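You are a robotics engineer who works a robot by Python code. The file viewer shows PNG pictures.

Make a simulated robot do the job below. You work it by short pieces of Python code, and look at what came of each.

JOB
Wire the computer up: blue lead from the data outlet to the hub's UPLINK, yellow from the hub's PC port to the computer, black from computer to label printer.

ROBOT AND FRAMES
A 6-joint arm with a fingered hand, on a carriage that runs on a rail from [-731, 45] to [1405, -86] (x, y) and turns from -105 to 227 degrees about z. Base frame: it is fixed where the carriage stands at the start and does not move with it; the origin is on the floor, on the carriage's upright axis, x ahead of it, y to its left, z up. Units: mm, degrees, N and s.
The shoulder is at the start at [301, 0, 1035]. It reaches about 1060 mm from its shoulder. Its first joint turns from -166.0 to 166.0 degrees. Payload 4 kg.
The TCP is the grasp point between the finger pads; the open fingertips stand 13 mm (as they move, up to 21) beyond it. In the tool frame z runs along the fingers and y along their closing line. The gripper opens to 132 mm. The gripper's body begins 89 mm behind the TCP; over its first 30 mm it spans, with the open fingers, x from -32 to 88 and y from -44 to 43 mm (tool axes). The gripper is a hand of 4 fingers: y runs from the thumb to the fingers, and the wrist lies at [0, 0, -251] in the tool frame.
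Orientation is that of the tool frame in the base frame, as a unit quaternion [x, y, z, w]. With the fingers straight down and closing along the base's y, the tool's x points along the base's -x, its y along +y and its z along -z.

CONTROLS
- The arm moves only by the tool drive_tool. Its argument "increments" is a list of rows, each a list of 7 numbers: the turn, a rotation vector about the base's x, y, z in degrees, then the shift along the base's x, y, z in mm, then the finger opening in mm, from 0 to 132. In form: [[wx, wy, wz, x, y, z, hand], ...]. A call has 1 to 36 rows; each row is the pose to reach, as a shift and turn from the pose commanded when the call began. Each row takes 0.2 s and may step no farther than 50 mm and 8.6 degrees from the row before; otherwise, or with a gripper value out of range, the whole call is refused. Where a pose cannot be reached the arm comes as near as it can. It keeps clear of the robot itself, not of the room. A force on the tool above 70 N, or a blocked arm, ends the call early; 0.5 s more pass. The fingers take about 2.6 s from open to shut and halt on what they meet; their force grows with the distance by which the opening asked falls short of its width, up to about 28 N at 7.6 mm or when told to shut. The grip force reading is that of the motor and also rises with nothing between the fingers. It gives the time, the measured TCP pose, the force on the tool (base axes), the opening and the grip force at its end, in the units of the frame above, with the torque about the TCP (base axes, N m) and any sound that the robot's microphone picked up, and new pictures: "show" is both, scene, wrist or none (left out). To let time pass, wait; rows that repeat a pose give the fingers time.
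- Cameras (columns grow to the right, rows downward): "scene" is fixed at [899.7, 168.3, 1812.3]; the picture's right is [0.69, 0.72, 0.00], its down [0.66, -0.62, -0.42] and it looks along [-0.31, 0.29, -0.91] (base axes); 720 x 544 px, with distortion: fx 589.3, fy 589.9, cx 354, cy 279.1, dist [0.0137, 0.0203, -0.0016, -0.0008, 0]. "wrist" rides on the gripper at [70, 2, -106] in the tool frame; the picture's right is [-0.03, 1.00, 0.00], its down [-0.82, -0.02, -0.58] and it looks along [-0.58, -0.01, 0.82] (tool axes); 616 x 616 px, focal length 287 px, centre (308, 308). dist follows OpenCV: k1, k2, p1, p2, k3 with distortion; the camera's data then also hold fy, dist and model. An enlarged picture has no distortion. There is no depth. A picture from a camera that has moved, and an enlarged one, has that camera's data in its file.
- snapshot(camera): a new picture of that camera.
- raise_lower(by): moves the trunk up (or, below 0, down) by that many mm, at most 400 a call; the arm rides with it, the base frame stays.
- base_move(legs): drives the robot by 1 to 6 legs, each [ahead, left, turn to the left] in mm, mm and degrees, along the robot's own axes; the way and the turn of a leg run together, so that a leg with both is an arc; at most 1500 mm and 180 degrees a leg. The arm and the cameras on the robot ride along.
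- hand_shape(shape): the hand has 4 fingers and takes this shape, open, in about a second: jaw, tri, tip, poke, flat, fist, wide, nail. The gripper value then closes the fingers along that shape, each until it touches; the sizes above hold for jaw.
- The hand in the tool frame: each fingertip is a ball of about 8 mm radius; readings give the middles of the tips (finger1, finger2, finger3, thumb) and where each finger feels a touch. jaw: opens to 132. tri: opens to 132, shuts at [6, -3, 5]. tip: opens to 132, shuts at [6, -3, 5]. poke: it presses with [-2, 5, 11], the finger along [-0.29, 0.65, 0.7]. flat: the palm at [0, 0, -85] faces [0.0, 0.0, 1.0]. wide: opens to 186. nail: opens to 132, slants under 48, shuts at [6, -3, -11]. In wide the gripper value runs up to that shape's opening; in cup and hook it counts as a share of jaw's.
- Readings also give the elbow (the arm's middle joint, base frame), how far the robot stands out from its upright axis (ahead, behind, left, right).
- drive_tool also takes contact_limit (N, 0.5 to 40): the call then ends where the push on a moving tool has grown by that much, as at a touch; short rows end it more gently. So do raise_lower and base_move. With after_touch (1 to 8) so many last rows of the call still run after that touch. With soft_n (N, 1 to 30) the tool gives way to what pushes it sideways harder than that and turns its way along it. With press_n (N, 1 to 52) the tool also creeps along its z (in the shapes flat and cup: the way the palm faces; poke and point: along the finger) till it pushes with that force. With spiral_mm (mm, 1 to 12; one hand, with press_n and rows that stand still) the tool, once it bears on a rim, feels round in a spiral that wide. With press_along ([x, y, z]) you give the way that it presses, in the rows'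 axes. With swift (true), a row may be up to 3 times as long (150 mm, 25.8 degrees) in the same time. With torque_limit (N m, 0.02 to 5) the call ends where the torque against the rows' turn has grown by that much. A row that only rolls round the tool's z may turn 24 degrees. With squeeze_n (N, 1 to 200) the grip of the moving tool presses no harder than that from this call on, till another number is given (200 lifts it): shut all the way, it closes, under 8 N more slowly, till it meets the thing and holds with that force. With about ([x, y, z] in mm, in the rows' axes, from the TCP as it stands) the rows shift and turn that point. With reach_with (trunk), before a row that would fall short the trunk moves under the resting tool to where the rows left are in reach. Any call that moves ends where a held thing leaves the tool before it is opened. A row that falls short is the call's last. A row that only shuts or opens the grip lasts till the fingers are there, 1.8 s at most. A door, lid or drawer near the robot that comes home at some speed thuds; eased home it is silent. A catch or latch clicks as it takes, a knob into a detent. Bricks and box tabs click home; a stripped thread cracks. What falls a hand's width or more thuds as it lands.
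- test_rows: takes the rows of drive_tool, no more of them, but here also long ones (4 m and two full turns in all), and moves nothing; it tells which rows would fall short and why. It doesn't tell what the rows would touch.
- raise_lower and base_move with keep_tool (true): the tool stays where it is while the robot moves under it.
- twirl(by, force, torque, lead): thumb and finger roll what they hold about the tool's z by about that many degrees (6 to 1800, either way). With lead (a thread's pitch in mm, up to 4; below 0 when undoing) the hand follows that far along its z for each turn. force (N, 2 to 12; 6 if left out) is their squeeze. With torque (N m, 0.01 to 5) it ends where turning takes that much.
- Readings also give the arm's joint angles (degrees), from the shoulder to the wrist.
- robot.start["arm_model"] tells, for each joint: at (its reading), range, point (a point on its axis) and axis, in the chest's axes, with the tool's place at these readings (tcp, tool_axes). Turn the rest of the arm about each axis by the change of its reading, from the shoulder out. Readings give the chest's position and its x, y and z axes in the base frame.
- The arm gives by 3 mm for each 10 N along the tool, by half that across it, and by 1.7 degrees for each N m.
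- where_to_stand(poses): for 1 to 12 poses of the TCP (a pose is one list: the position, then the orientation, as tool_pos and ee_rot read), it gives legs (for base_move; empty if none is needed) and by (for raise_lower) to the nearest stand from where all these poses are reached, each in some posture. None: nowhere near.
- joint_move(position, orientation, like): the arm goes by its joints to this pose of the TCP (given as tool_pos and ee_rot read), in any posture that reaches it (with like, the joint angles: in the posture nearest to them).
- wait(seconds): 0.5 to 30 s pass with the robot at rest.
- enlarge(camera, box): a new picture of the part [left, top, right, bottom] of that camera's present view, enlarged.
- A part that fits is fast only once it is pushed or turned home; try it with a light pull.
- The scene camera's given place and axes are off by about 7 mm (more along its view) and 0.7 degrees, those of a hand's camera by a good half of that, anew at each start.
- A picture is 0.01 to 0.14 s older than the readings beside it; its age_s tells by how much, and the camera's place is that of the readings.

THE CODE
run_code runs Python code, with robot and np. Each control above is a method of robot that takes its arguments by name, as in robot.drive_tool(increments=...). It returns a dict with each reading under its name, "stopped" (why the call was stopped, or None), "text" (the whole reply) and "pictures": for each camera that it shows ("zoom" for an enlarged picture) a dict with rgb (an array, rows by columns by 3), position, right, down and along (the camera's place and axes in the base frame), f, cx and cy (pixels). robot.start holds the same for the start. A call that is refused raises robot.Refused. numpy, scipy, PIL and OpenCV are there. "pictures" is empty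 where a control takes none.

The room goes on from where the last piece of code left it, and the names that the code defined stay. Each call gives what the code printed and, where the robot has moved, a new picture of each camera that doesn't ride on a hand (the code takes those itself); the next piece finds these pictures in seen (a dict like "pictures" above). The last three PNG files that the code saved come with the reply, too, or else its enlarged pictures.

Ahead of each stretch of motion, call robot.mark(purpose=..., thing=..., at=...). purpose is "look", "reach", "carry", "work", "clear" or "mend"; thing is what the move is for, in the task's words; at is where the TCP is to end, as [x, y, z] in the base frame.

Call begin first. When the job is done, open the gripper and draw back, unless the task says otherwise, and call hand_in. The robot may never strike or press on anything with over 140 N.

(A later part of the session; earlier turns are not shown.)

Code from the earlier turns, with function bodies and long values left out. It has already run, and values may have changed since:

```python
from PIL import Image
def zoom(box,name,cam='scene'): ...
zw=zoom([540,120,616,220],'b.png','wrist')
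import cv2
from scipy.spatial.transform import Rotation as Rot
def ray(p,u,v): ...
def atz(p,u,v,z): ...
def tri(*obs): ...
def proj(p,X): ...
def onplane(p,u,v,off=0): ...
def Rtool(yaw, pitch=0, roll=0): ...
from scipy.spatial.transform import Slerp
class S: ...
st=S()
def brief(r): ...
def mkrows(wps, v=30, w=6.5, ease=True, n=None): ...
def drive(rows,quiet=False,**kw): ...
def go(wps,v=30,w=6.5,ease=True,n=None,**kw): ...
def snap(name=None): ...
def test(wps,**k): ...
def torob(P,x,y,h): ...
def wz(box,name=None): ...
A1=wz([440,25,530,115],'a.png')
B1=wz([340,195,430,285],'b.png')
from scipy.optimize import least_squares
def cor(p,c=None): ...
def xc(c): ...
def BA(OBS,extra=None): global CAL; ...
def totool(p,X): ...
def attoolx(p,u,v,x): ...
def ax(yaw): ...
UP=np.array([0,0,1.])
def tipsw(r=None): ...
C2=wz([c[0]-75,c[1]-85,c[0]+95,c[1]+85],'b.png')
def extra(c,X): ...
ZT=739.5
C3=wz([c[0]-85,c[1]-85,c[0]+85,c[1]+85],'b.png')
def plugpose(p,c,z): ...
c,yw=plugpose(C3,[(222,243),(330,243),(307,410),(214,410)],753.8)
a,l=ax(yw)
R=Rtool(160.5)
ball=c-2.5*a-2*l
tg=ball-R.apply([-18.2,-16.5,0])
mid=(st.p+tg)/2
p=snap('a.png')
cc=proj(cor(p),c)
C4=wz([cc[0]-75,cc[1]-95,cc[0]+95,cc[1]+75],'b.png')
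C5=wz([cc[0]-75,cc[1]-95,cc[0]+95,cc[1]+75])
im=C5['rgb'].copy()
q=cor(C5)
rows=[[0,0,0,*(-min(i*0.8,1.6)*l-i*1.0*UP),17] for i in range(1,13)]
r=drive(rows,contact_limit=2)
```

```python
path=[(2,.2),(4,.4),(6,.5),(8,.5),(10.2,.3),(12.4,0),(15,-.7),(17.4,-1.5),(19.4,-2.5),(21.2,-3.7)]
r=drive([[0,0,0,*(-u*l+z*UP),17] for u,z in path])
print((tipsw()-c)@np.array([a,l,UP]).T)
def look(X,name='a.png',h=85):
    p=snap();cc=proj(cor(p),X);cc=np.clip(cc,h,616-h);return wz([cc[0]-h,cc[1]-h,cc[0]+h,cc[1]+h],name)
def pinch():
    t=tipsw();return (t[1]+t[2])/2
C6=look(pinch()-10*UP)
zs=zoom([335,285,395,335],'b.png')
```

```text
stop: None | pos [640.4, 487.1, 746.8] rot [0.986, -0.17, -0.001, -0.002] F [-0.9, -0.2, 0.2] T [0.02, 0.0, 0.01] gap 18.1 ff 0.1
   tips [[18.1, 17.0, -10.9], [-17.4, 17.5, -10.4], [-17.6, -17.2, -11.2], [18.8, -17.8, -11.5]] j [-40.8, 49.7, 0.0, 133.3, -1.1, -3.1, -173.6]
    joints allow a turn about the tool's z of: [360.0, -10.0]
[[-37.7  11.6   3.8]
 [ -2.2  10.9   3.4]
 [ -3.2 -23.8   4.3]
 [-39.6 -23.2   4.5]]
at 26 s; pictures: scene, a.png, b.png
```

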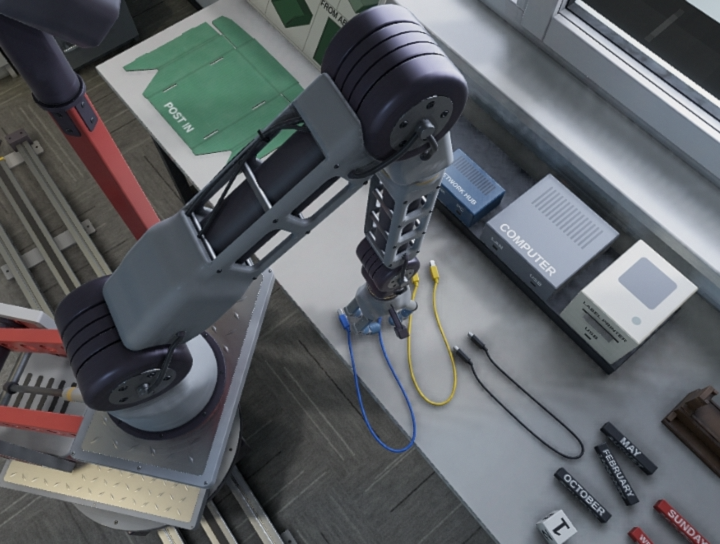

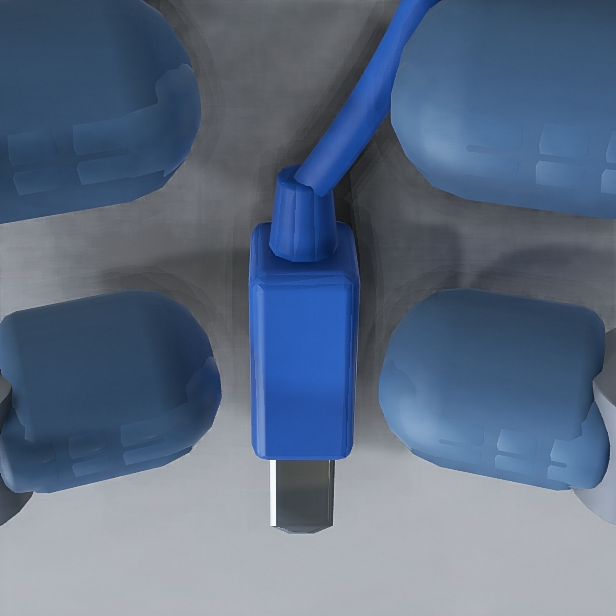

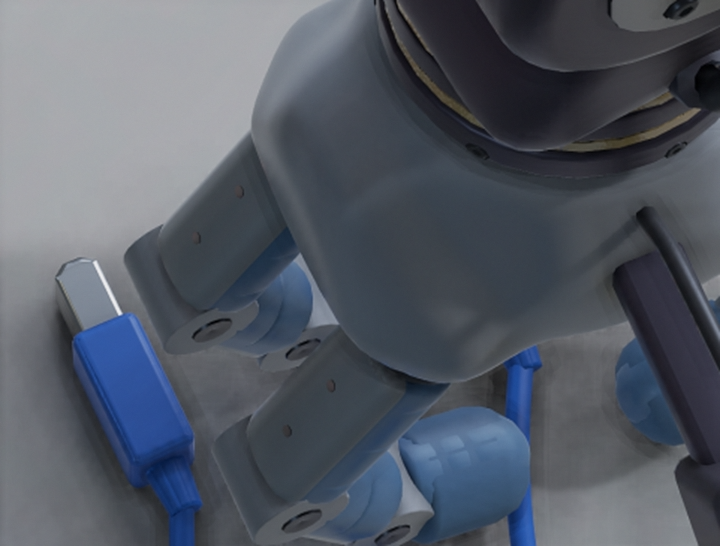

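```python
c,yw=plugpose(C6,[(250,281),(359,281),(352,459),(252,459)],754)
a,l=ax(yw);M=np.array([a,l,UP]).T
rel=(tipsw()-c)@M;print(rel)
d=(-4-rel[2,1])*l
robot.mark(purpose='mend',thing='blue lead, first plug: roll it onto its wide side',at=list(st.p+d+4*UP))
r=drive([[0,0,0,*(f*d+z*UP),17] for f,z in [(0,3),(.1,6),(.35,7.5),(.7,8),(.95,7.5),(1,7)]],quiet=True)
print((tipsw()-c)@M)
r=drive([[0,0,0,0,0,-i,17] for i in range(1,10)],contact_limit=3.5)
print((tipsw()-c)@M)
r=drive([[0,0,0,*(-u*l+z*UP),17] for u,z in [(2,0),(4,0),(6,0),(7,0)]])
print((tipsw()-c)@M)
C7=look(pinch()-10*UP)
```

```text
centre [619.5 495.2 754. ] yaw 159.7 len 29.4 w 12.3 12.9
[[-40.7  17.2   3.6]
 [ -5.2  18.1   3.2]
 [ -4.6 -16.6   4.1]
 [-41.  -17.6   4.3]]
[[-40.8  27.2   9.6]
 [ -5.8  29.1   9.4]
 [ -5.2  -5.6  10.3]
 [-41.5  -6.6  10.5]]
stop: stopped in row 6: the force on the tool changed by as much as was asked; the commanded pose now lies on the row's line, as far along as the tool got | pos [636.7, 478.0, 751.7] rot [0.986, -0.17, -0.001, -0.003] F [0.5, 0.2, 1.6] T [0.03, -0.01, 0.0] gap 17.9 ff 0.1
   tips [[17.7, 16.0, -10.7], [-17.4, 17.5, -10.4], [-19.1, -16.5, -11.1], [18.8, -17.8, -11.5]] j [-40.9, 49.1, 0.0, 135.3, -1.4, -4.5, -173.2]
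    touch: [-, -, [-17.7, -16.4, -3.9], -]
    joints allow a turn about the tool's z of: [350.0, 0.0]
    stopped in row 6: the force on the tool changed by as much as was asked; the commanded pose now lies on the row's line, as far along as the tool got
[[-40.   26.    8.3]
 [ -4.9  28.    8.1]
 [ -2.8  -6.    8.9]
 [-40.7  -7.8   9.2]]
stop: None | pos [639.1, 482.9, 750.9] rot [0.986, -0.17, -0.001, -0.002] F [-0.1, -0.6, 2.5] T [0.05, 0.06, -0.01] gap 17.6 ff 0.1
   tips [[17.7, 16.0, -10.7], [-17.4, 17.5, -10.4], [-19.1, -16.5, -11.1], [18.8, -17.8, -11.5]] j [-40.8, 49.0, 0.0, 134.4, -1.6, -3.5, -173.2]
    touch: [-, -, [-18.6, -11.4, -3.6], -]
    joints allow a turn about the tool's z of: [350.0, 0.0]
[[-40.5  20.6   7.5]
 [ -5.5  22.5   7.3]
 [ -3.3 -11.5   8.1]
 [-41.2 -13.2   8.4]]
at 30 s; pictures: scene, a.png
```

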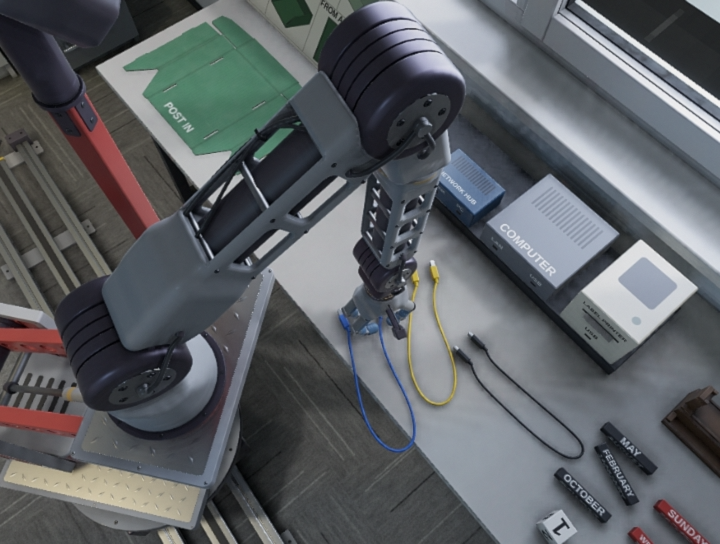

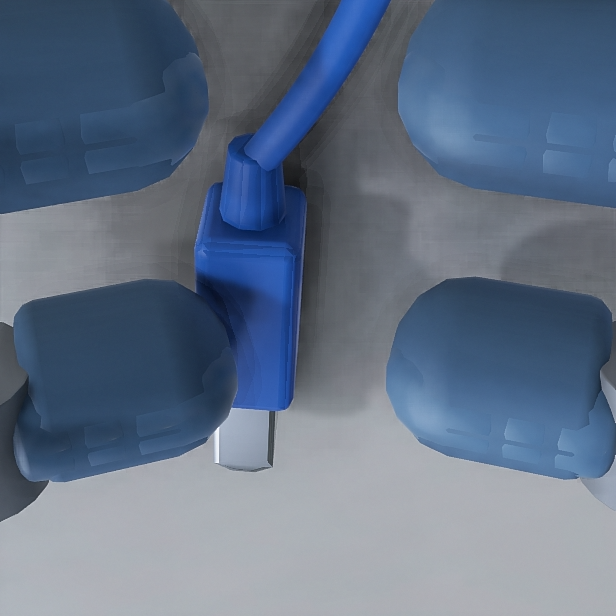

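```python
def Rplug(yaw,pitch,roll): # x forward, y wide, z thin; roll 90 = on its narrow side
    return Rot.from_euler('ZYX',[yaw,-pitch,roll],degrees=True)
def box(x0,x1,w,h):
    V=np.array([[x,y*w/2,z*h/2] for x in(x0,x1) for y,z in((-1,-1),(1,-1),(1,1),(-1,1))])
    E=[(0,1),(1,2),(2,3),(3,0),(4,5),(5,6),(6,7),(7,4),(0,4),(1,5),(2,6),(3,7)]
    return [(V[i],V[j]) for i,j in E]
RJ=dict(L=26.5,W=15.5,H=12,nl=14,nw=11.6,nh=7.8,bl=9.5)
def edges(m): return box(-m['L']/2,m['L']/2,m['W'],m['H'])+box(m['L']/2,m['L']/2+m['nl'],m['nw'],m['nh'])+[(np.array([-m['L']/2,0,0]),np.array([-m['L']/2-m['bl'],0,0]))]
def overlay(p,X,R,m,name,k=2,col=(255,255,0)):
    im=cv2.resize(p['rgb'],None,fx=k,fy=k,interpolation=cv2.INTER_CUBIC);q=cor(p)
    for A_,B_ in edges(m):
        u=(proj(q,X+R.apply(A_))+.5)*k-.5;v=(proj(q,X+R.apply(B_))+.5)*k-.5
        cv2.line(im,tuple(int(round(x*8)) for x in u),tuple(int(round(x*8)) for x in v),col,1,cv2.LINE_AA,3)
    if name: Image.fromarray(im).save(name)
    return im
X=np.array([612.6,470.1,754.5-7.75]);R=Rplug(162,0,90)
i1=overlay(C2,X,R,RJ,None,1);i2=overlay(A1,X,R,RJ,None,1)
i3=overlay(zw,np.array([600.2,431.7,746.75]),Rplug(161,0,90),RJ,None,1);i4=overlay(B1,np.array([600.2,431.7,746.75]),Rplug(161,0,90),RJ,None,1)
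Image.fromarray(np.vstack([np.hstack([i1,i2]),np.hstack([i3,i4])])).save('a.png')
C8=look(c-3*UP,'b.png',h=50)
```

```text
at 30 s; pictures: a.png, b.png
```

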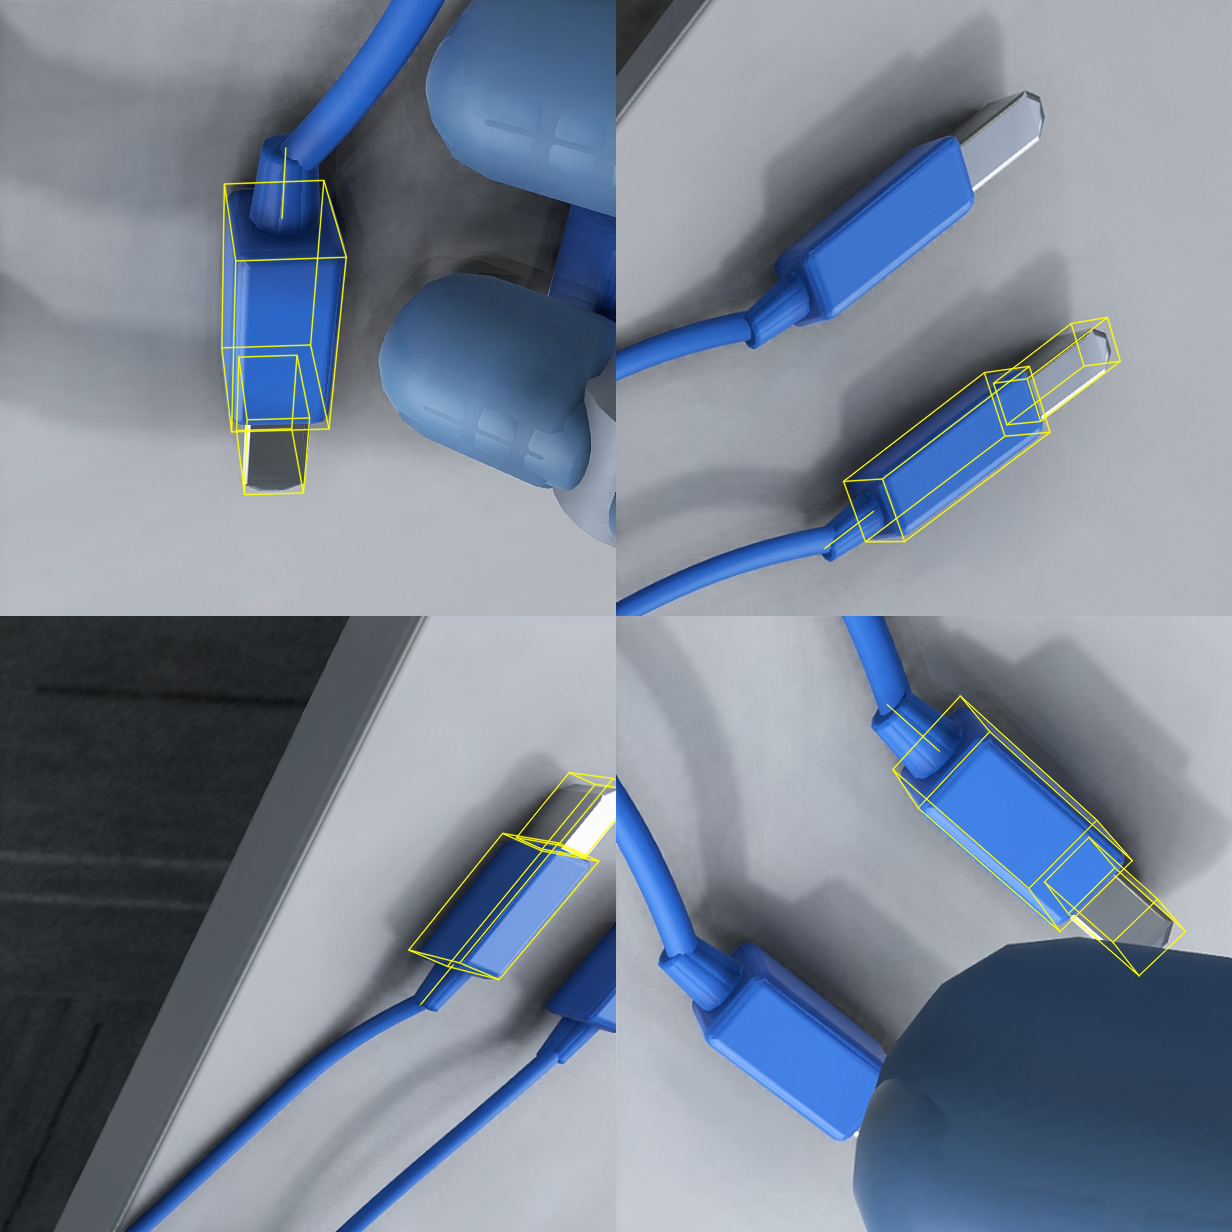

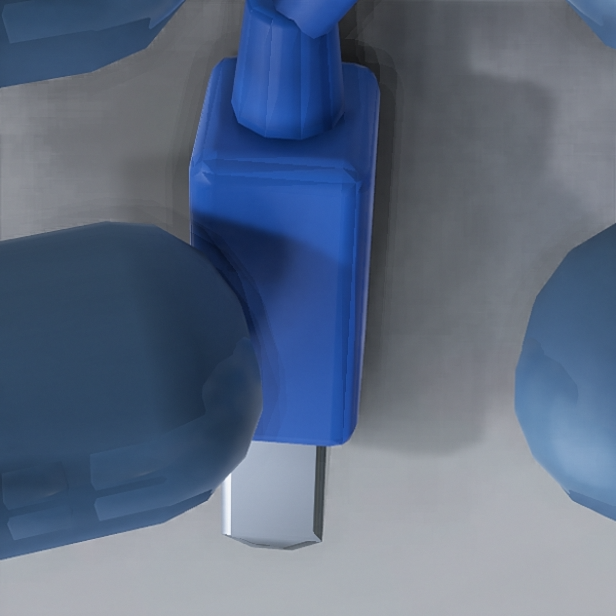

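```python
r=robot.wait(seconds=2);st.r=r;brief(r)
RJ=dict(L=26.2,W=14.4,H=12,nl=13.3,nw=11.2,nh=7.6,bl=10)
def fitplug(obs,X0,ypr0,m,fix=None):
    # obs: (picture, point in plug frame, pixel)
    def f(x):
        R=Rplug(*x[3:]);res=[]
        for p,P,uv in obs:
            res+=list((proj(cor(p),x[:3]+R.apply(P))-uv)/(p['f']/500))
        if fix: res+=list(fix(x))
        return res
    o=least_squares(f,np.r_[X0,ypr0]);print('fit',o.x,'cost',round(o.cost,1));return o.x
e=0.45;L,Wd,H=RJ['L']/2-e,RJ['W']/2-e,RJ['H']/2-e
# upright (roll 90): +y is up, +z is to the right of the heading
obs=[(C8,(-L,Wd,H),(194,167)),(C8,(-L,Wd,-H),(368,172)),(C8,(L,Wd,-H),(350,441)),(C8,(-L,-Wd,-H),(376,68)),(C8,(-L,-Wd,H),(218,60))]
x=fitplug(obs,c-7*UP,[160,0,90],RJ)
overlay(C8,x[:3],Rplug(*x[3:]),RJ,'a.png',1);print((x[:3]-c)@M)
```

```text
stop: None | pos [639.1, 483.1, 750.8] rot [0.986, -0.17, -0.001, -0.002] F [0.2, -0.4, 2.3] T [0.04, 0.05, 0.01] gap 17.7 ff 0.2
   tips [[17.7, 16.0, -10.7], [-17.4, 17.5, -10.4], [-19.1, -16.5, -11.1], [18.8, -17.8, -11.5]] j [-40.8, 49.0, 0.0, 134.4, -1.5, -3.5, -173.3]
    mean force: [0.24, -0.31, 1.84]
    touch: [-, -, [-19.1, -11.4, -3.2], -]
fit [622.7 495.9 747.6 157.7   1.   92.7] cost 4.5
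[-2.7 -1.8 -6.4]
at 32 s; pictures: scene, a.png
```

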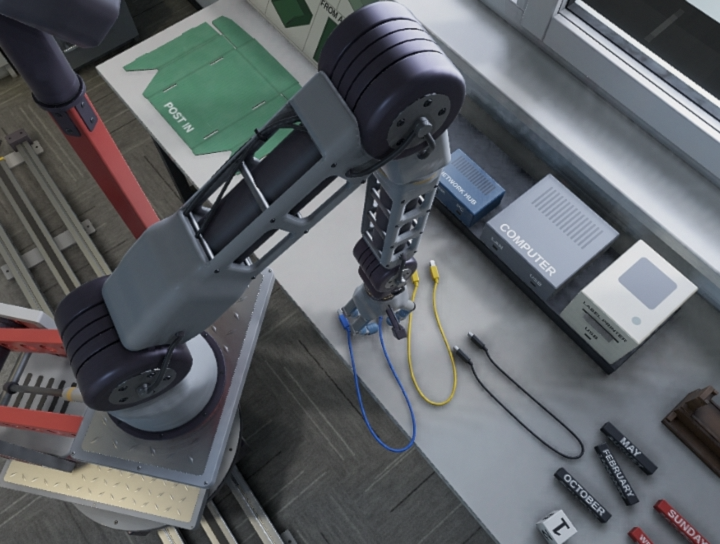

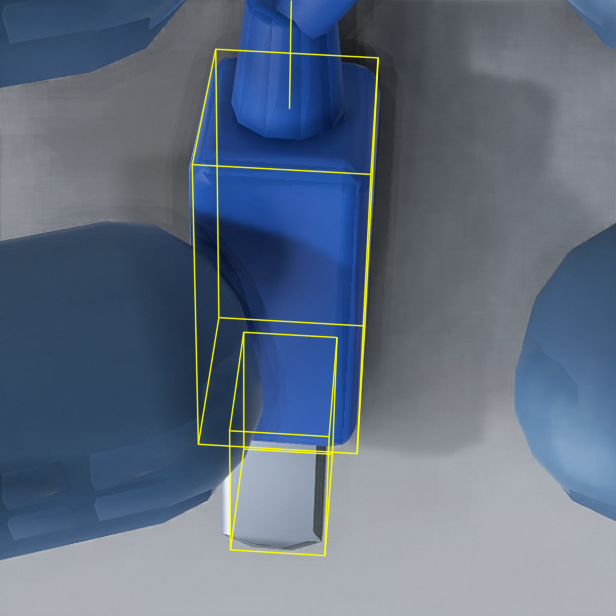

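```python
X=x[:3].copy();R=Rtool(159.5)
robot.mark(purpose='mend',thing='blue lead, first plug: change to the soft pads',at=[X[0]+14,X[1]-20,785])
r=go([(st.p+[0,0,12],st.R,17),(st.p+[-2,-6,38],R,17)],v=14,quiet=True)
r=robot.hand_shape(shape='jaw');st.r=r;st.g=132;brief(r)
C9=look(X,'a.png',h=50)
robot.mark(purpose='mend',thing='blue lead, first plug: roll it onto its wide side',at=[X[0]+14,X[1]-20,775])
```

```text
stop: None | pos [637.6, 477.0, 788.6] rot [0.984, -0.177, -0.001, 0.002] F [-1.2, -0.9, -1.4] T [-0.02, 0.01, -0.03] gap 124.9 ff 0.0
   tips [[18.3, 72.0, 6.9], [-18.1, 71.8, 6.0], [-18.5, -73.8, 6.0], [17.8, -72.2, 6.5]] j [-40.8, 42.9, 0.0, 137.0, -0.7, 0.3, -173.2]
at 35 s; pictures: scene, a.png
```

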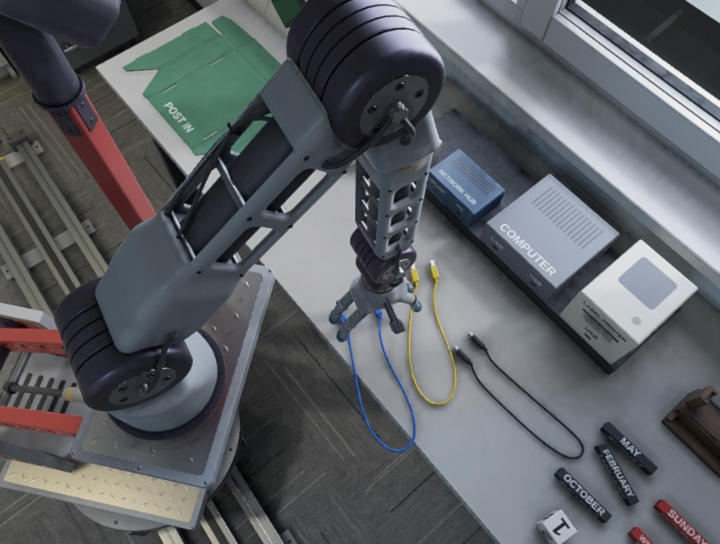

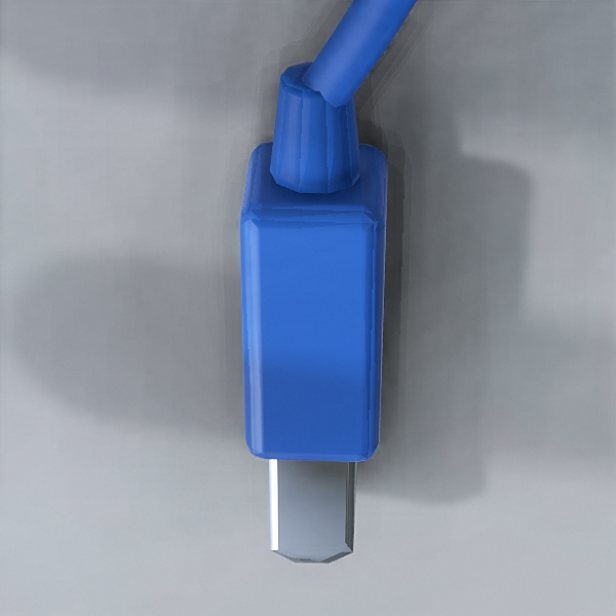

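```python
c,yw=plugpose(C9,[(241,216),(379,216),(375,458),(249,457)],754)
a,l=ax(yw);M=np.array([a,l,UP]).T
R=Rtool(159.5)
tg=c-2*a-2.5*l-R.apply([-18,-16.5,0]);tg[2]=773
off=st.p-np.array(st.r['tool_pos']);print(off)
p0=st.p.copy();d=tg-p0
rows=[[0,0,0,*(d*f),g] for f,g in [(.1,110),(.2,90),(.3,70),(.4,55),(.5,42),(.6,32),(.7,24),(.8,19),(.9,17),(1,17),(1,17),(1,17)]]
r=drive(rows);rel=(tipsw()-c)@M;print(rel)
C10=look(pinch()-12*UP,'a.png')
```

```text
centre [623.  495.3 754. ] yaw 157.0 len 25.7 w 11.7 11.8
[-0.5  1.6  1.1]
stop: None | pos [637.8, 473.4, 771.7] rot [0.984, -0.177, -0.001, 0.002] F [-0.3, 0.0, -0.1] T [-0.01, 0.04, 0.0] gap 16.3 ff 0.1
   tips [[18.0, 16.5, 5.0], [-18.1, 16.6, 5.1], [-18.9, -16.9, 4.0], [18.0, -15.9, 5.6]] j [-40.7, 45.7, 0.0, 136.6, -0.4, -2.1, -173.6]
    mean force: [0.13, -0.12, -0.04]
    joints allow a turn about the tool's z of: [360.0, -10.0]
[[-40.9  30.   12.7]
 [ -4.9  31.8  12.7]
 [ -2.5  -1.6  13.7]
 [-39.4  -2.3  12. ]]
at 37 s; pictures: scene, a.png
```

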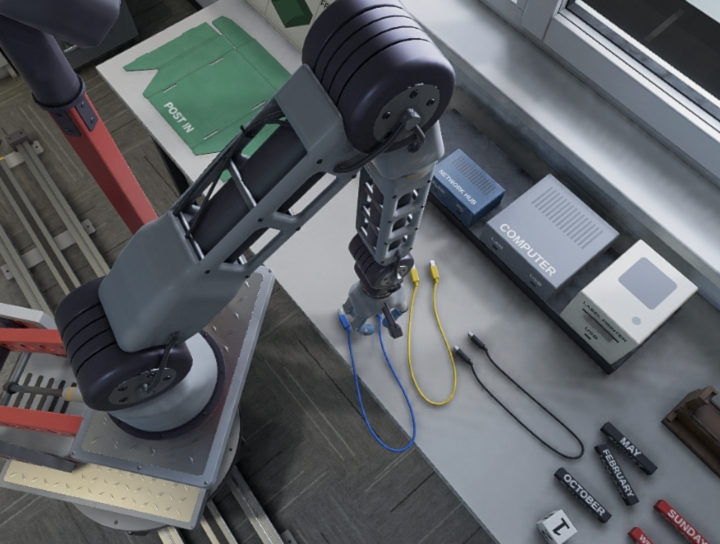

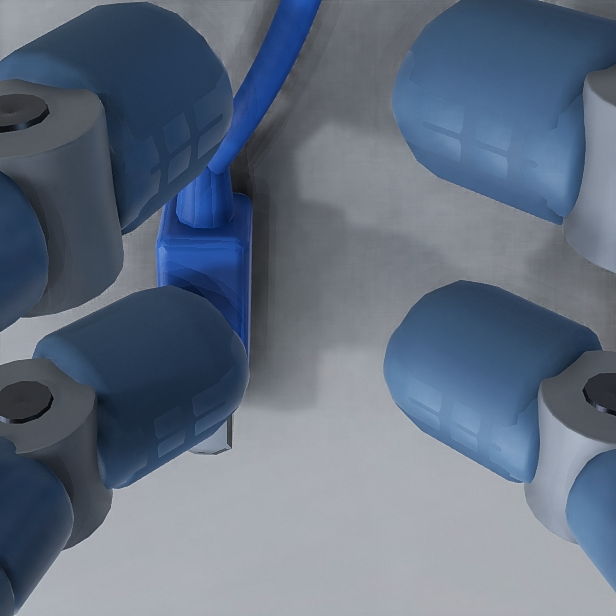

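```python
r=drive([[0,0,0,*(-min(i*.3,.8)*l-i*UP),17] for i in range(1,13)],contact_limit=2.5)
print((tipsw()-c)@M)
r=drive([[0,0,0,*(-u*l+z*UP),17] for u,z in [(2,0.2),(4,0.4),(6,0.5),(8,0.5)]])
print((tipsw()-c)@M)
C11=look(pinch()-10*UP-6*l)
```

```text
stop: stopped in row 6: the force on the tool changed by as much as was asked; the commanded pose now lies on the row's line, as far along as the tool got | pos [637.9, 473.3, 768.3] rot [0.984, -0.177, 0.0, 0.001] F [-0.6, -0.6, 0.2] T [0.04, -0.01, -0.04] gap 16.3 ff 0.0
   tips [[18.0, 16.5, 5.0], [-18.1, 16.6, 5.1], [-18.9, -16.9, 4.0], [18.0, -15.9, 5.6]] j [-40.7, 46.2, 0.0, 136.5, -0.6, -2.5, -173.4]
    touch: [-, -, [-18.2, -14.9, 13.3], -]
    joints allow a turn about the tool's z of: [360.0, -10.0]
    stopped in row 6: the force on the tool changed by as much as was asked; the commanded pose now lies on the row's line, as far along as the tool got
[[-41.   30.1   9.3]
 [ -5.   31.8   9.2]
 [ -2.6  -1.6  10.3]
 [-39.5  -2.3   8.7]]
stop: None | pos [639.1, 481.5, 770.1] rot [0.984, -0.177, -0.001, 0.002] F [-0.3, 1.0, 0.2] T [-0.01, 0.02, 0.0] gap 16.0 ff 0.1
   tips [[18.0, 16.5, 5.0], [-18.1, 16.6, 5.1], [-18.2, -16.9, 4.7], [18.0, -15.9, 5.6]] j [-40.7, 46.1, 0.0, 135.3, -0.5, -1.3, -173.6]
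    joints allow a turn about the tool's z of: [360.0, -40.0]
[[-38.9  22.1  11.1]
 [ -2.9  23.8  11.1]
 [ -1.2  -9.6  11.4]
 [-37.4 -10.3  10.4]]
at 40 s; pictures: scene, a.png
```

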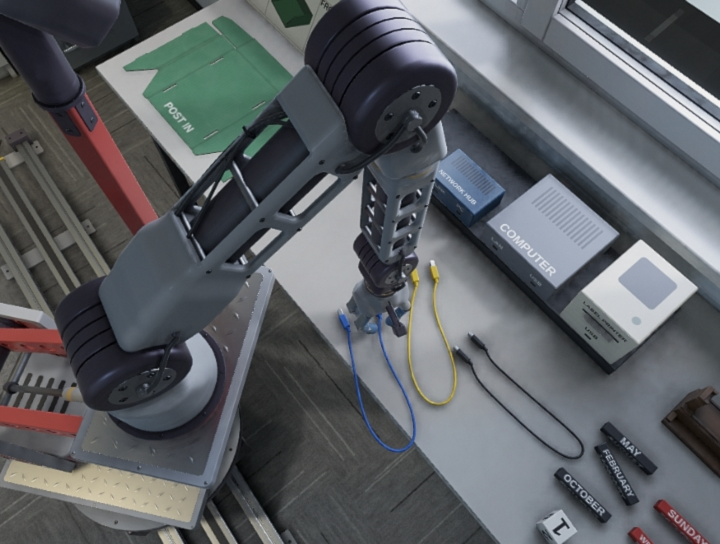

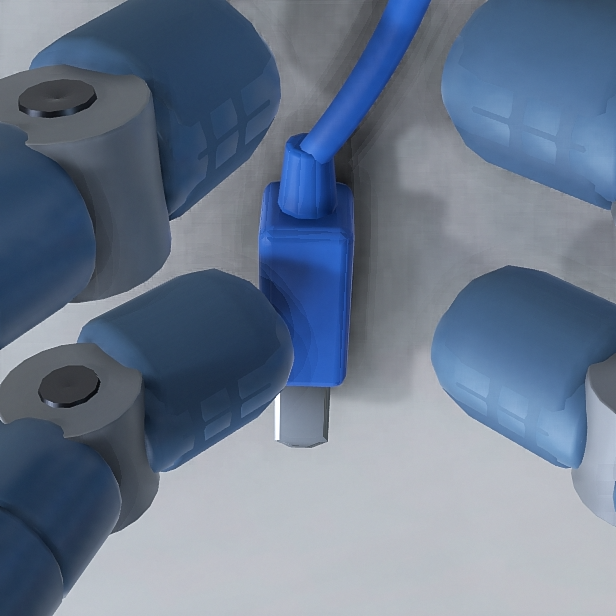

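```python
ZT=740
c,yw=plugpose(C11,[(260,232),(350,232),(342,386),(258,386)],754.4)
c=np.array([623,495.3,ZT]);a,l=ax(157.3);M=np.array([a,l,UP]).T
R=Rtool(141)
ball=c-1*a+17*l+10.5*UP
tg=ball-R.apply([-18.1,21,5.1])
robot.mark(purpose='mend',thing='blue lead, first plug: roll it onto its wide side',at=list(tg-16*l+8*UP))
r=go([(tg+13*UP+2*l,Rtool(146),26),(tg+4*UP,R,26),(tg+2*UP,R,26)],v=5,w=4)
print((tipsw()-c)@M)
C12=look(c+7*UP)
```

```text
centre [624.  494.7 754.4] yaw 155.9 len 26.1 w 11.5 11.9
stop: None | pos [644.4, 485.1, 757.9] rot [0.943, -0.332, 0.001, 0.003] F [-0.7, -1.1, -0.5] T [0.02, 0.01, 0.01] gap 24.0 ff 0.1
   tips [[17.4, 21.2, 5.0], [-18.0, 21.1, 4.9], [-17.6, -21.0, 5.9], [18.9, -20.6, 5.6]] j [-40.3, 48.0, 0.0, 134.0, 4.6, -1.7, -160.6]
    joints allow a turn about the tool's z of: [360.0, -30.0]
[[-34.5  26.4  13.1]
 [ -0.5  16.5  13. ]
 [-12.6 -23.9  11.8]
 [-47.6 -13.4  12.3]]
at 42 s; pictures: scene, a.png
```

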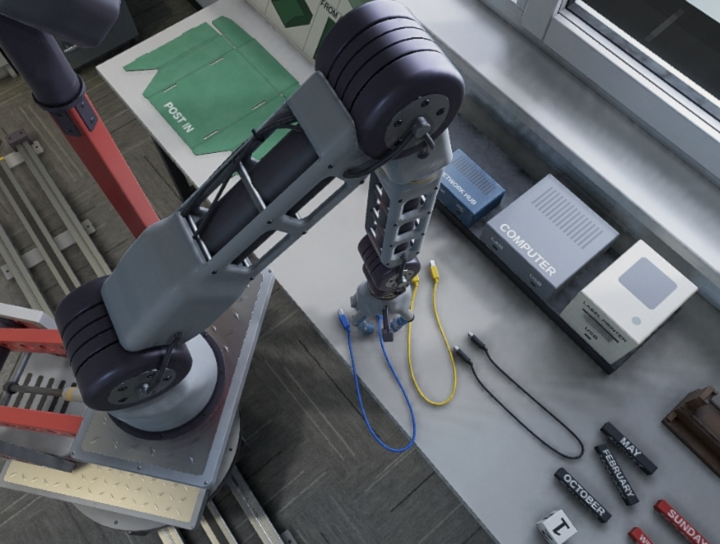

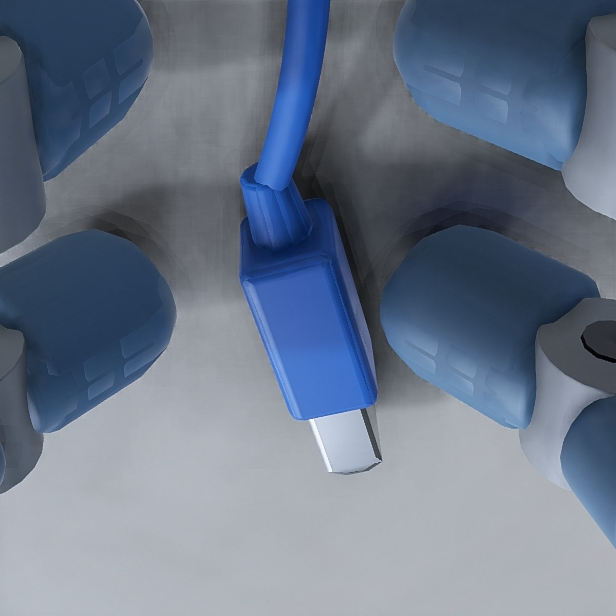

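```python
path=[(0.5,-1.5,-1.5),(1.5,-2.4,-3),(3,-2.4,-3),(4.3,-2.2,-3),(5.6,-.6,-3),(7,1,-3),(8.5,2.3,-3),(10,3.4,-3),(12,4.6,-3),(14,5.4,-3)]
r=drive([[0,0,0,*(-u*l+z*UP+f*a),26] for u,z,f in path])
print((tipsw()-c)@M)
C13=look(c+7*UP-8*l)
```

```text
stop: None | pos [652.3, 496.1, 761.6] rot [0.943, -0.332, 0.0, 0.003] F [-0.3, -0.2, -0.2] T [0.01, 0.0, -0.01] gap 24.0 ff 0.0
   tips [[17.4, 21.2, 5.0], [-18.0, 21.1, 4.9], [-17.6, -21.0, 5.9], [18.9, -20.6, 5.6]] j [-39.4, 47.5, 0.0, 132.1, 2.9, 0.7, -159.7]
    joints allow a turn about the tool's z of: [360.0, -180.0]
[[-37.6  13.2  16.8]
 [ -3.6   3.3  16.8]
 [-15.6 -37.1  15.5]
 [-50.6 -26.6  15.9]]
at 45 s; pictures: scene, a.png
```

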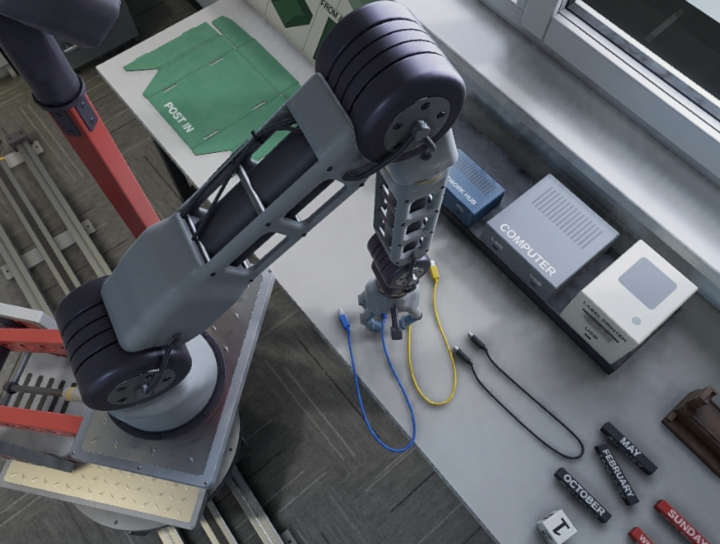

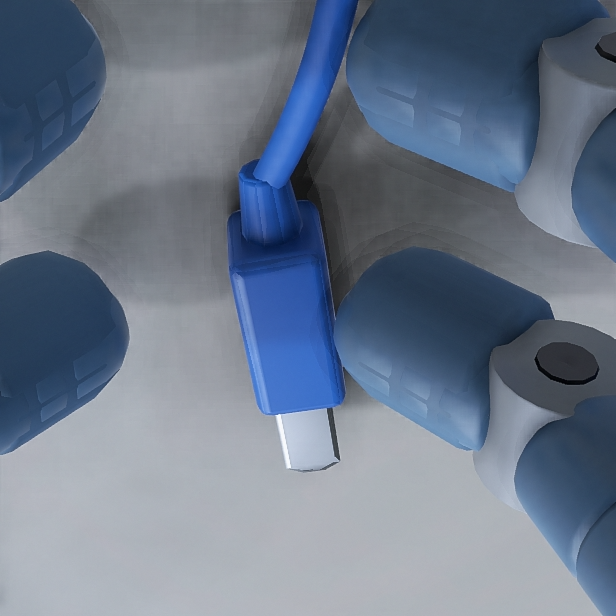

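```python
AM=robot.start['arm_model']
JI=[0,1,3,4,5,6]
AT=np.array(AM['at']);PTS=np.array(AM['point']);AXS=np.array(AM['axis']);RNG=np.array(AM['range'])
def fk(q,chest,head):
    R=np.eye(3);t=np.zeros(3);pts=[]
    for i in JI:
        pts.append(R@PTS[i]+t)
        Ri=Rot.from_rotvec(AXS[i]/np.linalg.norm(AXS[i])*(q[i]-AT[i]),degrees=True).as_matrix()
        t=R@(PTS[i]-Ri@PTS[i])+t;R=R@Ri
    C=Rot.from_euler('z',head,degrees=True).as_matrix()
    return C@(R@np.array(AM['tcp'])+t)+chest,Rot.from_matrix(C@R@np.array(AM['tool_axes']).T),[C@p_+chest for p_ in pts]
def ik(P,R,q0,chest,head):
    def f(x):
        q=np.array(q0,float);q[JI]=x;p_,R_,_=fk(q,chest,head);return np.r_[p_-P,(R_*R.inv()).as_rotvec(degrees=True)*3,(x-np.array(q0)[JI])*1e-3]
    o=least_squares(f,np.array(q0,float)[JI]);q=np.array(q0,float);q[JI]=o.x;return q,np.linalg.norm(o.fun[:6])
ch=np.array(st.r['chest position']);hd=st.r['robot x, y, heading'][2];q0=st.r['joint angles']
print(fk(q0,ch,hd)[0],st.r['tool_pos'])
def ikpath(poses,q0,ch,hd,n=8):
    q=np.array(q0,float);P0,R0,_=fk(q,ch,hd)
    for P,R in poses:
        sl=Slerp([0,1],Rot.concatenate([R0,R]));lo=q.copy();hi=q.copy()
        for t in np.linspace(0,1,n+1)[1:]:
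            q,e=ik(P0+(np.array(P)-P0)*t,sl(t),q,ch,hd);lo=np.minimum(lo,q);hi=np.maximum(hi,q)
        print(q[JI],'err',round(e,1),'wrist',fk(q,ch,hd)[2][4],'j5',lo[4].round(),hi[4].round(),'j7',lo[6].round(),hi[6].round());P0,R0=np.array(P,float),R
    return q
print(Rtool(90,0,30).as_matrix().round(2))
rail=np.array([np.cos(np.radians(-3.5)),np.sin(np.radians(-3.5)),0])
for dx in (0,-100,-170):
    print('dx',dx)
    ikpath([((645,490,755),Rtool(148,0,-30)),((600,560,830),Rtool(120,0,15)),((440,725,790),Rtool(86,0,62)),((535,718,790),Rtool(86,0,62)),((600,714,790),Rtool(86,0,62))],q0,ch+dx*rail,hd)
p=snap('a.png')
print('PIP',attoolx(p,560,315,28))
```

```text
[652.8 496.2 762.4] [652.3, 496.1, 761.6]
[[-0.  -0.9 -0.5]
 [-1.   0.   0. ]
 [ 0.   0.5 -0.9]]
dx 0
[ -48.6   56.9  147.9   15.5  -53.4 -167. ] err 0.0 wrist [578.4 383.4 972.7] j5 3.0 16.0 j7 -170.0 -160.0
[ -42.2   42.8  118.6   21.7   30.8 -152.9] err 0.0 wrist [ 656.3  592.6 1072.8] j5 13.0 22.0 j7 -167.0 -153.0
[ -44.2   69.8   88.    72.5   66.8 -156. ] err 0.0 wrist [661.4 709.5 908. ] j5 22.0 73.0 j7 -159.0 -153.0
[ -35.3   71.1   83.9   63.8   71.1 -154.6] err 0.0 wrist [756.4 702.5 908. ] j5 64.0 73.0 j7 -156.0 -155.0
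[ -29.6   72.8   78.8   58.2   75.  -152.8] err 0.0 wrist [821.4 698.5 908. ] j5 58.0 64.0 j7 -155.0 -153.0
dx -100
[ -27.7   55.6  144.7    2.9  -50.3 -178. ] err 0.0 wrist [578.4 383.4 972.7] j5 3.0 13.0 j7 -178.0 -160.0
[ -30.8   44.4  113.9   15.3   34.9 -157.9] err 0.0 wrist [ 656.3  592.6 1072.8] j5 3.0 15.0 j7 -178.0 -158.0
[ -34.9   71.3   83.3   63.4   71.5 -154.3] err 0.0 wrist [661.4 709.5 908. ] j5 15.0 63.0 j7 -160.0 -154.0
[ -26.8   74.    75.4   55.4   77.4 -151.6] err 0.0 wrist [756.4 702.5 908. ] j5 55.0 63.0 j7 -154.0 -152.0
[ -21.7   76.9   67.2   50.8   82.8 -149.1] err 0.0 wrist [821.4 698.5 908. ] j5 51.0 55.0 j7 -152.0 -149.0
dx -170
[ -16.    54.4  139.9   -5.2  -44.1 -182.6] err 0.0 wrist [578.4 383.4 972.7] j5 -5.0 13.0 j7 -183.0 -160.0
[ -23.7   46.4  108.5   11.3   38.9 -161.2] err 0.0 wrist [ 656.3  592.6 1072.8] j5 -5.0 60.0 j7 -226.0 -161.0
[ -28.9   73.2   77.7   57.4   75.7 -152.3] err 0.0 wrist [661.4 709.5 908. ] j5 11.0 57.0 j7 -162.0 -152.0
[ -21.4   77.2   66.5   50.5   83.2 -148.9] err 0.0 wrist [756.4 702.5 908. ] j5 50.0 57.0 j7 -152.0 -149.0
[ -16.9   81.7   55.    46.8   90.  -145.5] err 0.0 wrist [821.4 698.5 908. ] j5 47.0 50.0 j7 -149.0 -146.0
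PIP [ 28.   51.9 -49.2]
at 45 s; pictures: a.png
```

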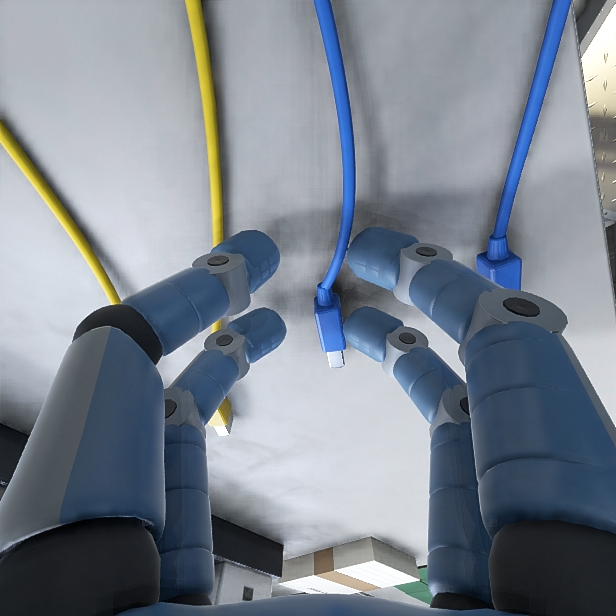

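```python
c,yw=plugpose(C13,[(229,270),(326,253),(343,404),(260,414)],754.4)
c[2]=ZT;a,l=ax(yw);M=np.array([a,l,UP]).T
TB=np.array([-18,16.75,5.])   # finger2 tip in the tool frame at opening 17.5
R=Rtool(yw,0,23)
ball=c-2.5*a+(6+3.4)*l+21.7*UP
tg=ball-R.apply(TB)
wps=[(st.p+[0,0,8]+3*l,Rtool(142,0,3),24),(tg+9*UP,Rtool(yw-1,0,16),19),(tg+4*UP,R,17.5)]
test(wps,v=5,w=4)
robot.mark(purpose='mend',thing='blue lead, first plug: roll it onto its wide side',at=list(tg))
r=go(wps,v=5,w=4)
print((tipsw()-c)@M)
C14=look(c+10*UP)
```

```text
centre [629.2 504.6 754.4] yaw 150.0 len 25.7 w 12.3 11.6
every row is in reach
stop: None | pos [651.0, 502.7, 764.7] rot [0.945, -0.257, -0.04, 0.197] F [0.0, 0.5, 0.6] T [0.01, 0.01, 0.01] gap 16.9 ff 0.1
   tips [[18.1, 16.5, 5.0], [-17.5, 16.8, 4.3], [-17.9, -16.5, 4.0], [18.1, -17.0, 5.5]] j [-37.7, 53.2, 0.0, 114.2, 6.1, 35.7, -172.6]
    joints allow a turn about the tool's z of: [340.0, 0.0]
[[-37.8   8.   27.1]
 [ -2.2   7.9  26.9]
 [ -2.2 -22.8  14.1]
 [-38.2 -22.6  13.4]]
at 47 s; pictures: scene, a.png
```

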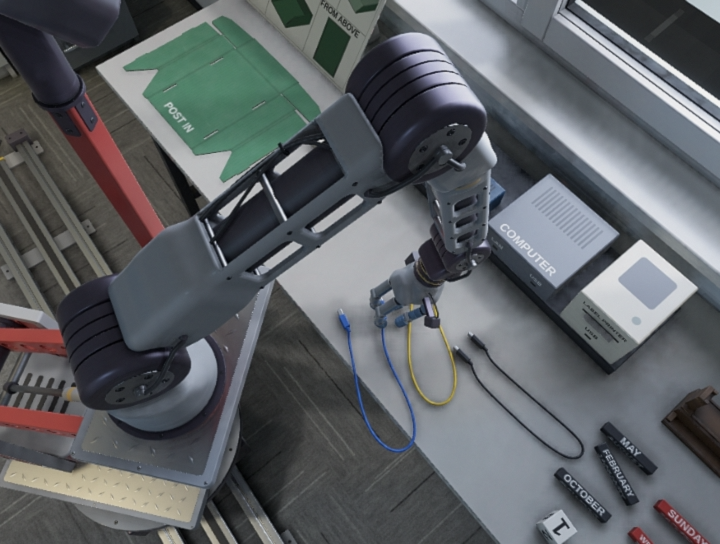

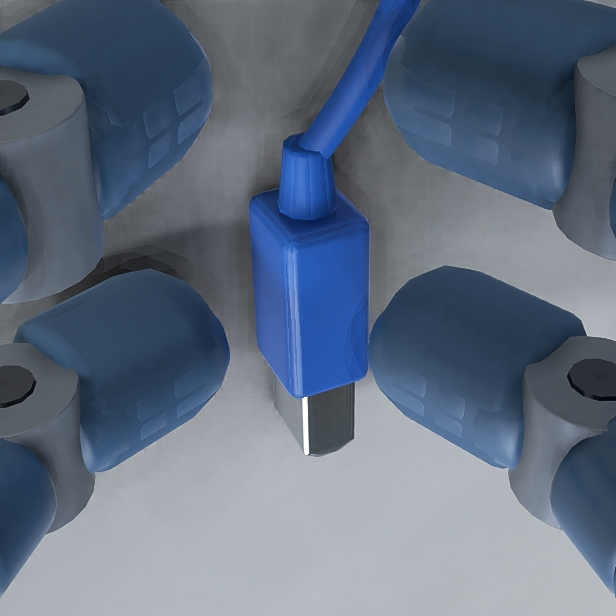

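```python
e=0.45;L,Wd,H=RJ['L']/2-e,RJ['W']/2-e,RJ['H']/2-e
x=fitplug([(C14,(-L,Wd,H),(290,241)),(C14,(-L,Wd,-H),(367,221)),(C14,(L,Wd,-H),(366,375)),(C14,(L,Wd,H),(299,395)),(C14,(-L,-Wd,H),(251,198)),(C14,(L,-Wd,H),(259,346))],c+7*UP,[150,0,90],RJ)
print((x[:3]-c)@M)
dl=9.3+((x[:3]-c)@l)-((tipsw()[1]-c)@l);print(dl)
r=drive([[0,0,0,*(min(i/3,1)*dl*l-i*UP),17.5] for i in range(1,11)],contact_limit=2.5)
print((tipsw()-c)@M)
```

```text
fit [627.1 502.8 744.2 149.8   2.4  89.1] cost 0.8
[0.9 2.7 4.2]
4.071269028239647
stop: stopped in row 6: the force on the tool changed by as much as was asked; the commanded pose now lies on the row's line, as far along as the tool got | pos [647.7, 497.8, 760.4] rot [0.945, -0.257, -0.04, 0.197] F [-0.1, -0.9, -0.4] T [-0.02, -0.01, -0.07] gap 17.2 ff 0.2
   tips [[18.1, 16.5, 5.0], [-17.5, 16.8, 4.3], [-17.2, -16.2, 4.8], [17.7, -16.7, 5.1]] j [-37.8, 53.6, 0.0, 114.9, 6.3, 34.6, -172.7]
    touch: [-, -, -, [14.2, -18.3, 14.3]]
    joints allow a turn about the tool's z of: [340.0, 0.0]
    stopped in row 6: the force on the tool changed by as much as was asked; the commanded pose now lies on the row's line, as far along as the tool got
[[-37.4  13.9  22.8]
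 [ -1.8  13.8  22.6]
 [ -2.5 -16.4   9.2]
 [-37.4 -16.6   9.6]]
at 49 s; pictures: scene
```

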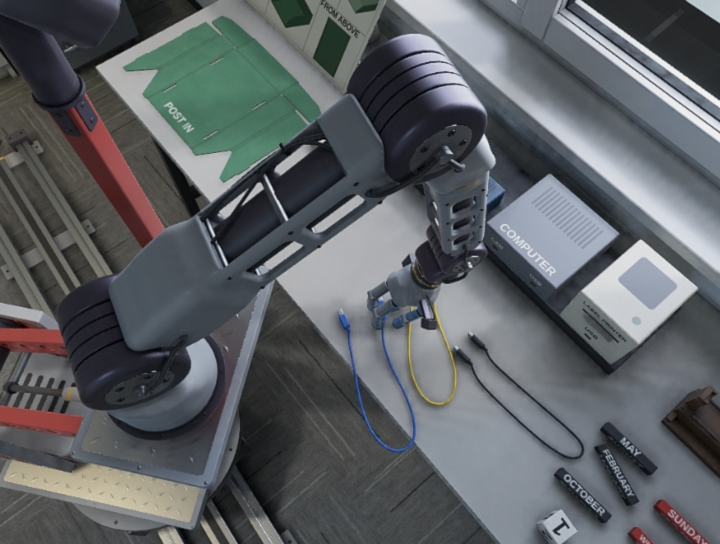

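```python
C15=look(c+10*UP+2*l,h=60)
fixz=lambda x:[(x[2]-(ZT+7.3))*3]
x=fitplug([(C14,(-L,Wd,H),(290,241)),(C14,(-L,Wd,-H),(367,221)),(C14,(L,Wd,-H),(366,375)),(C14,(L,Wd,H),(299,395)),(C14,(-L,-Wd,H),(251,198)),(C14,(L,-Wd,H),(259,346))],c+7*UP,[150,0,90],RJ,fixz)
print((x[:3]-c)@M)
im=overlay(C15,x[:3],Rplug(*x[3:]),RJ,None,1);q=cor(C15)
for t in tipsw():
    u=proj(q,t);rr=8*q['f']/((t-q['position'])@q['along']);cv2.circle(im,tuple(int(v) for v in u),int(rr),(255,0,0),1)
Image.fromarray(im).save('a.png')
```

```text
fit [629.7 502.7 747.1 150.5   1.1  89.4] cost 3.6
[-1.3  1.4  7.1]
at 49 s; pictures: a.png
```

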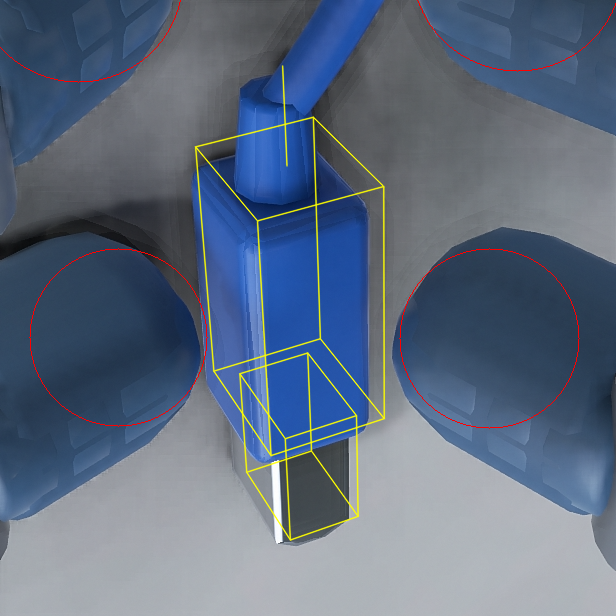

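```python
x=fitplug([(C15,(-L,Wd,H),(248,238)),(C15,(-L,Wd,-H),(366,205)),(C15,(L,Wd,-H),(367,425)),(C15,(L,Wd,H),(259,460)),(C15,(-L,-Wd,H),(194,176)),(C15,(L,-Wd,H),(207,385))],c+7*UP,[150,0,90],RJ,fixz)
print((x[:3]-c)@M)
c=np.array([x[0],x[1],ZT]);rel=(tipsw()-c)@M;print(rel)
def aboutB(ball,R):
    return ball-R.apply(np.array(st.r['fingertips'][1]))
R=Rtool(yw,0,19.5)
tg=aboutB(c-2.5*a+9.3*l+23.6*UP,R)
r=go([(tg+1*UP,R,17.5),(tg,R,17.5)],n=4,quiet=True)
print((tipsw()-c)@M)
```

```text
fit [629.  504.5 747.1 150.3   1.2  88.5] cost 6.1
[0.2 0.2 7.1]
[[-37.6  13.6  22.8]
 [ -2.   13.6  22.6]
 [ -2.7 -16.6   9.2]
 [-37.6 -16.9   9.6]]
[[-36.4   8.7  23.8]
 [ -0.8   8.7  23.6]
 [ -1.5 -22.3  12.2]
 [-36.4 -22.5  12.7]]
at 50 s; pictures: scene
```

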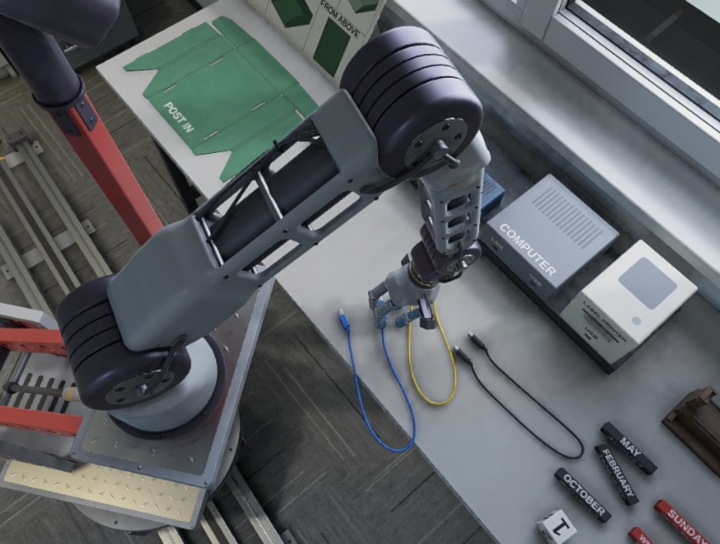

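```python
r=drive([[0,0,0,*(0.3*l-1*UP),17.5]]+[[0,0,0,*(0.6*l-1.5*UP),17.5]]*3,press_n=3,press_along=[0,0,-1])
print((tipsw()-c)@M)
C16=look(c+10*UP+2*l,h=60)
```

```text
stop: None | pos [649.3, 502.6, 762.7] rot [0.951, -0.259, -0.031, 0.166] F [0.0, -0.3, -0.6] T [-0.03, 0.03, -0.04] gap 17.4 ff 0.0
   tips [[18.1, 16.5, 5.0], [-17.5, 16.8, 4.3], [-17.2, -16.2, 4.8], [17.7, -16.7, 5.1]] j [-38.1, 52.1, 0.0, 117.2, 6.0, 30.0, -172.2]
    out of reach, approached as far as the arm can: row 1 (row 1: joint 6 at its end (1 is at the shoulder); short by 1.0 mm and 0.0 degrees)
    joints allow a turn about the tool's z of: [340.0, 0.0]
[[-36.6   8.8  23.9]
 [ -1.    8.7  23.7]
 [ -1.7 -22.2  12.3]
 [-36.6 -22.5  12.8]]
at 50 s; pictures: scene, a.png
```

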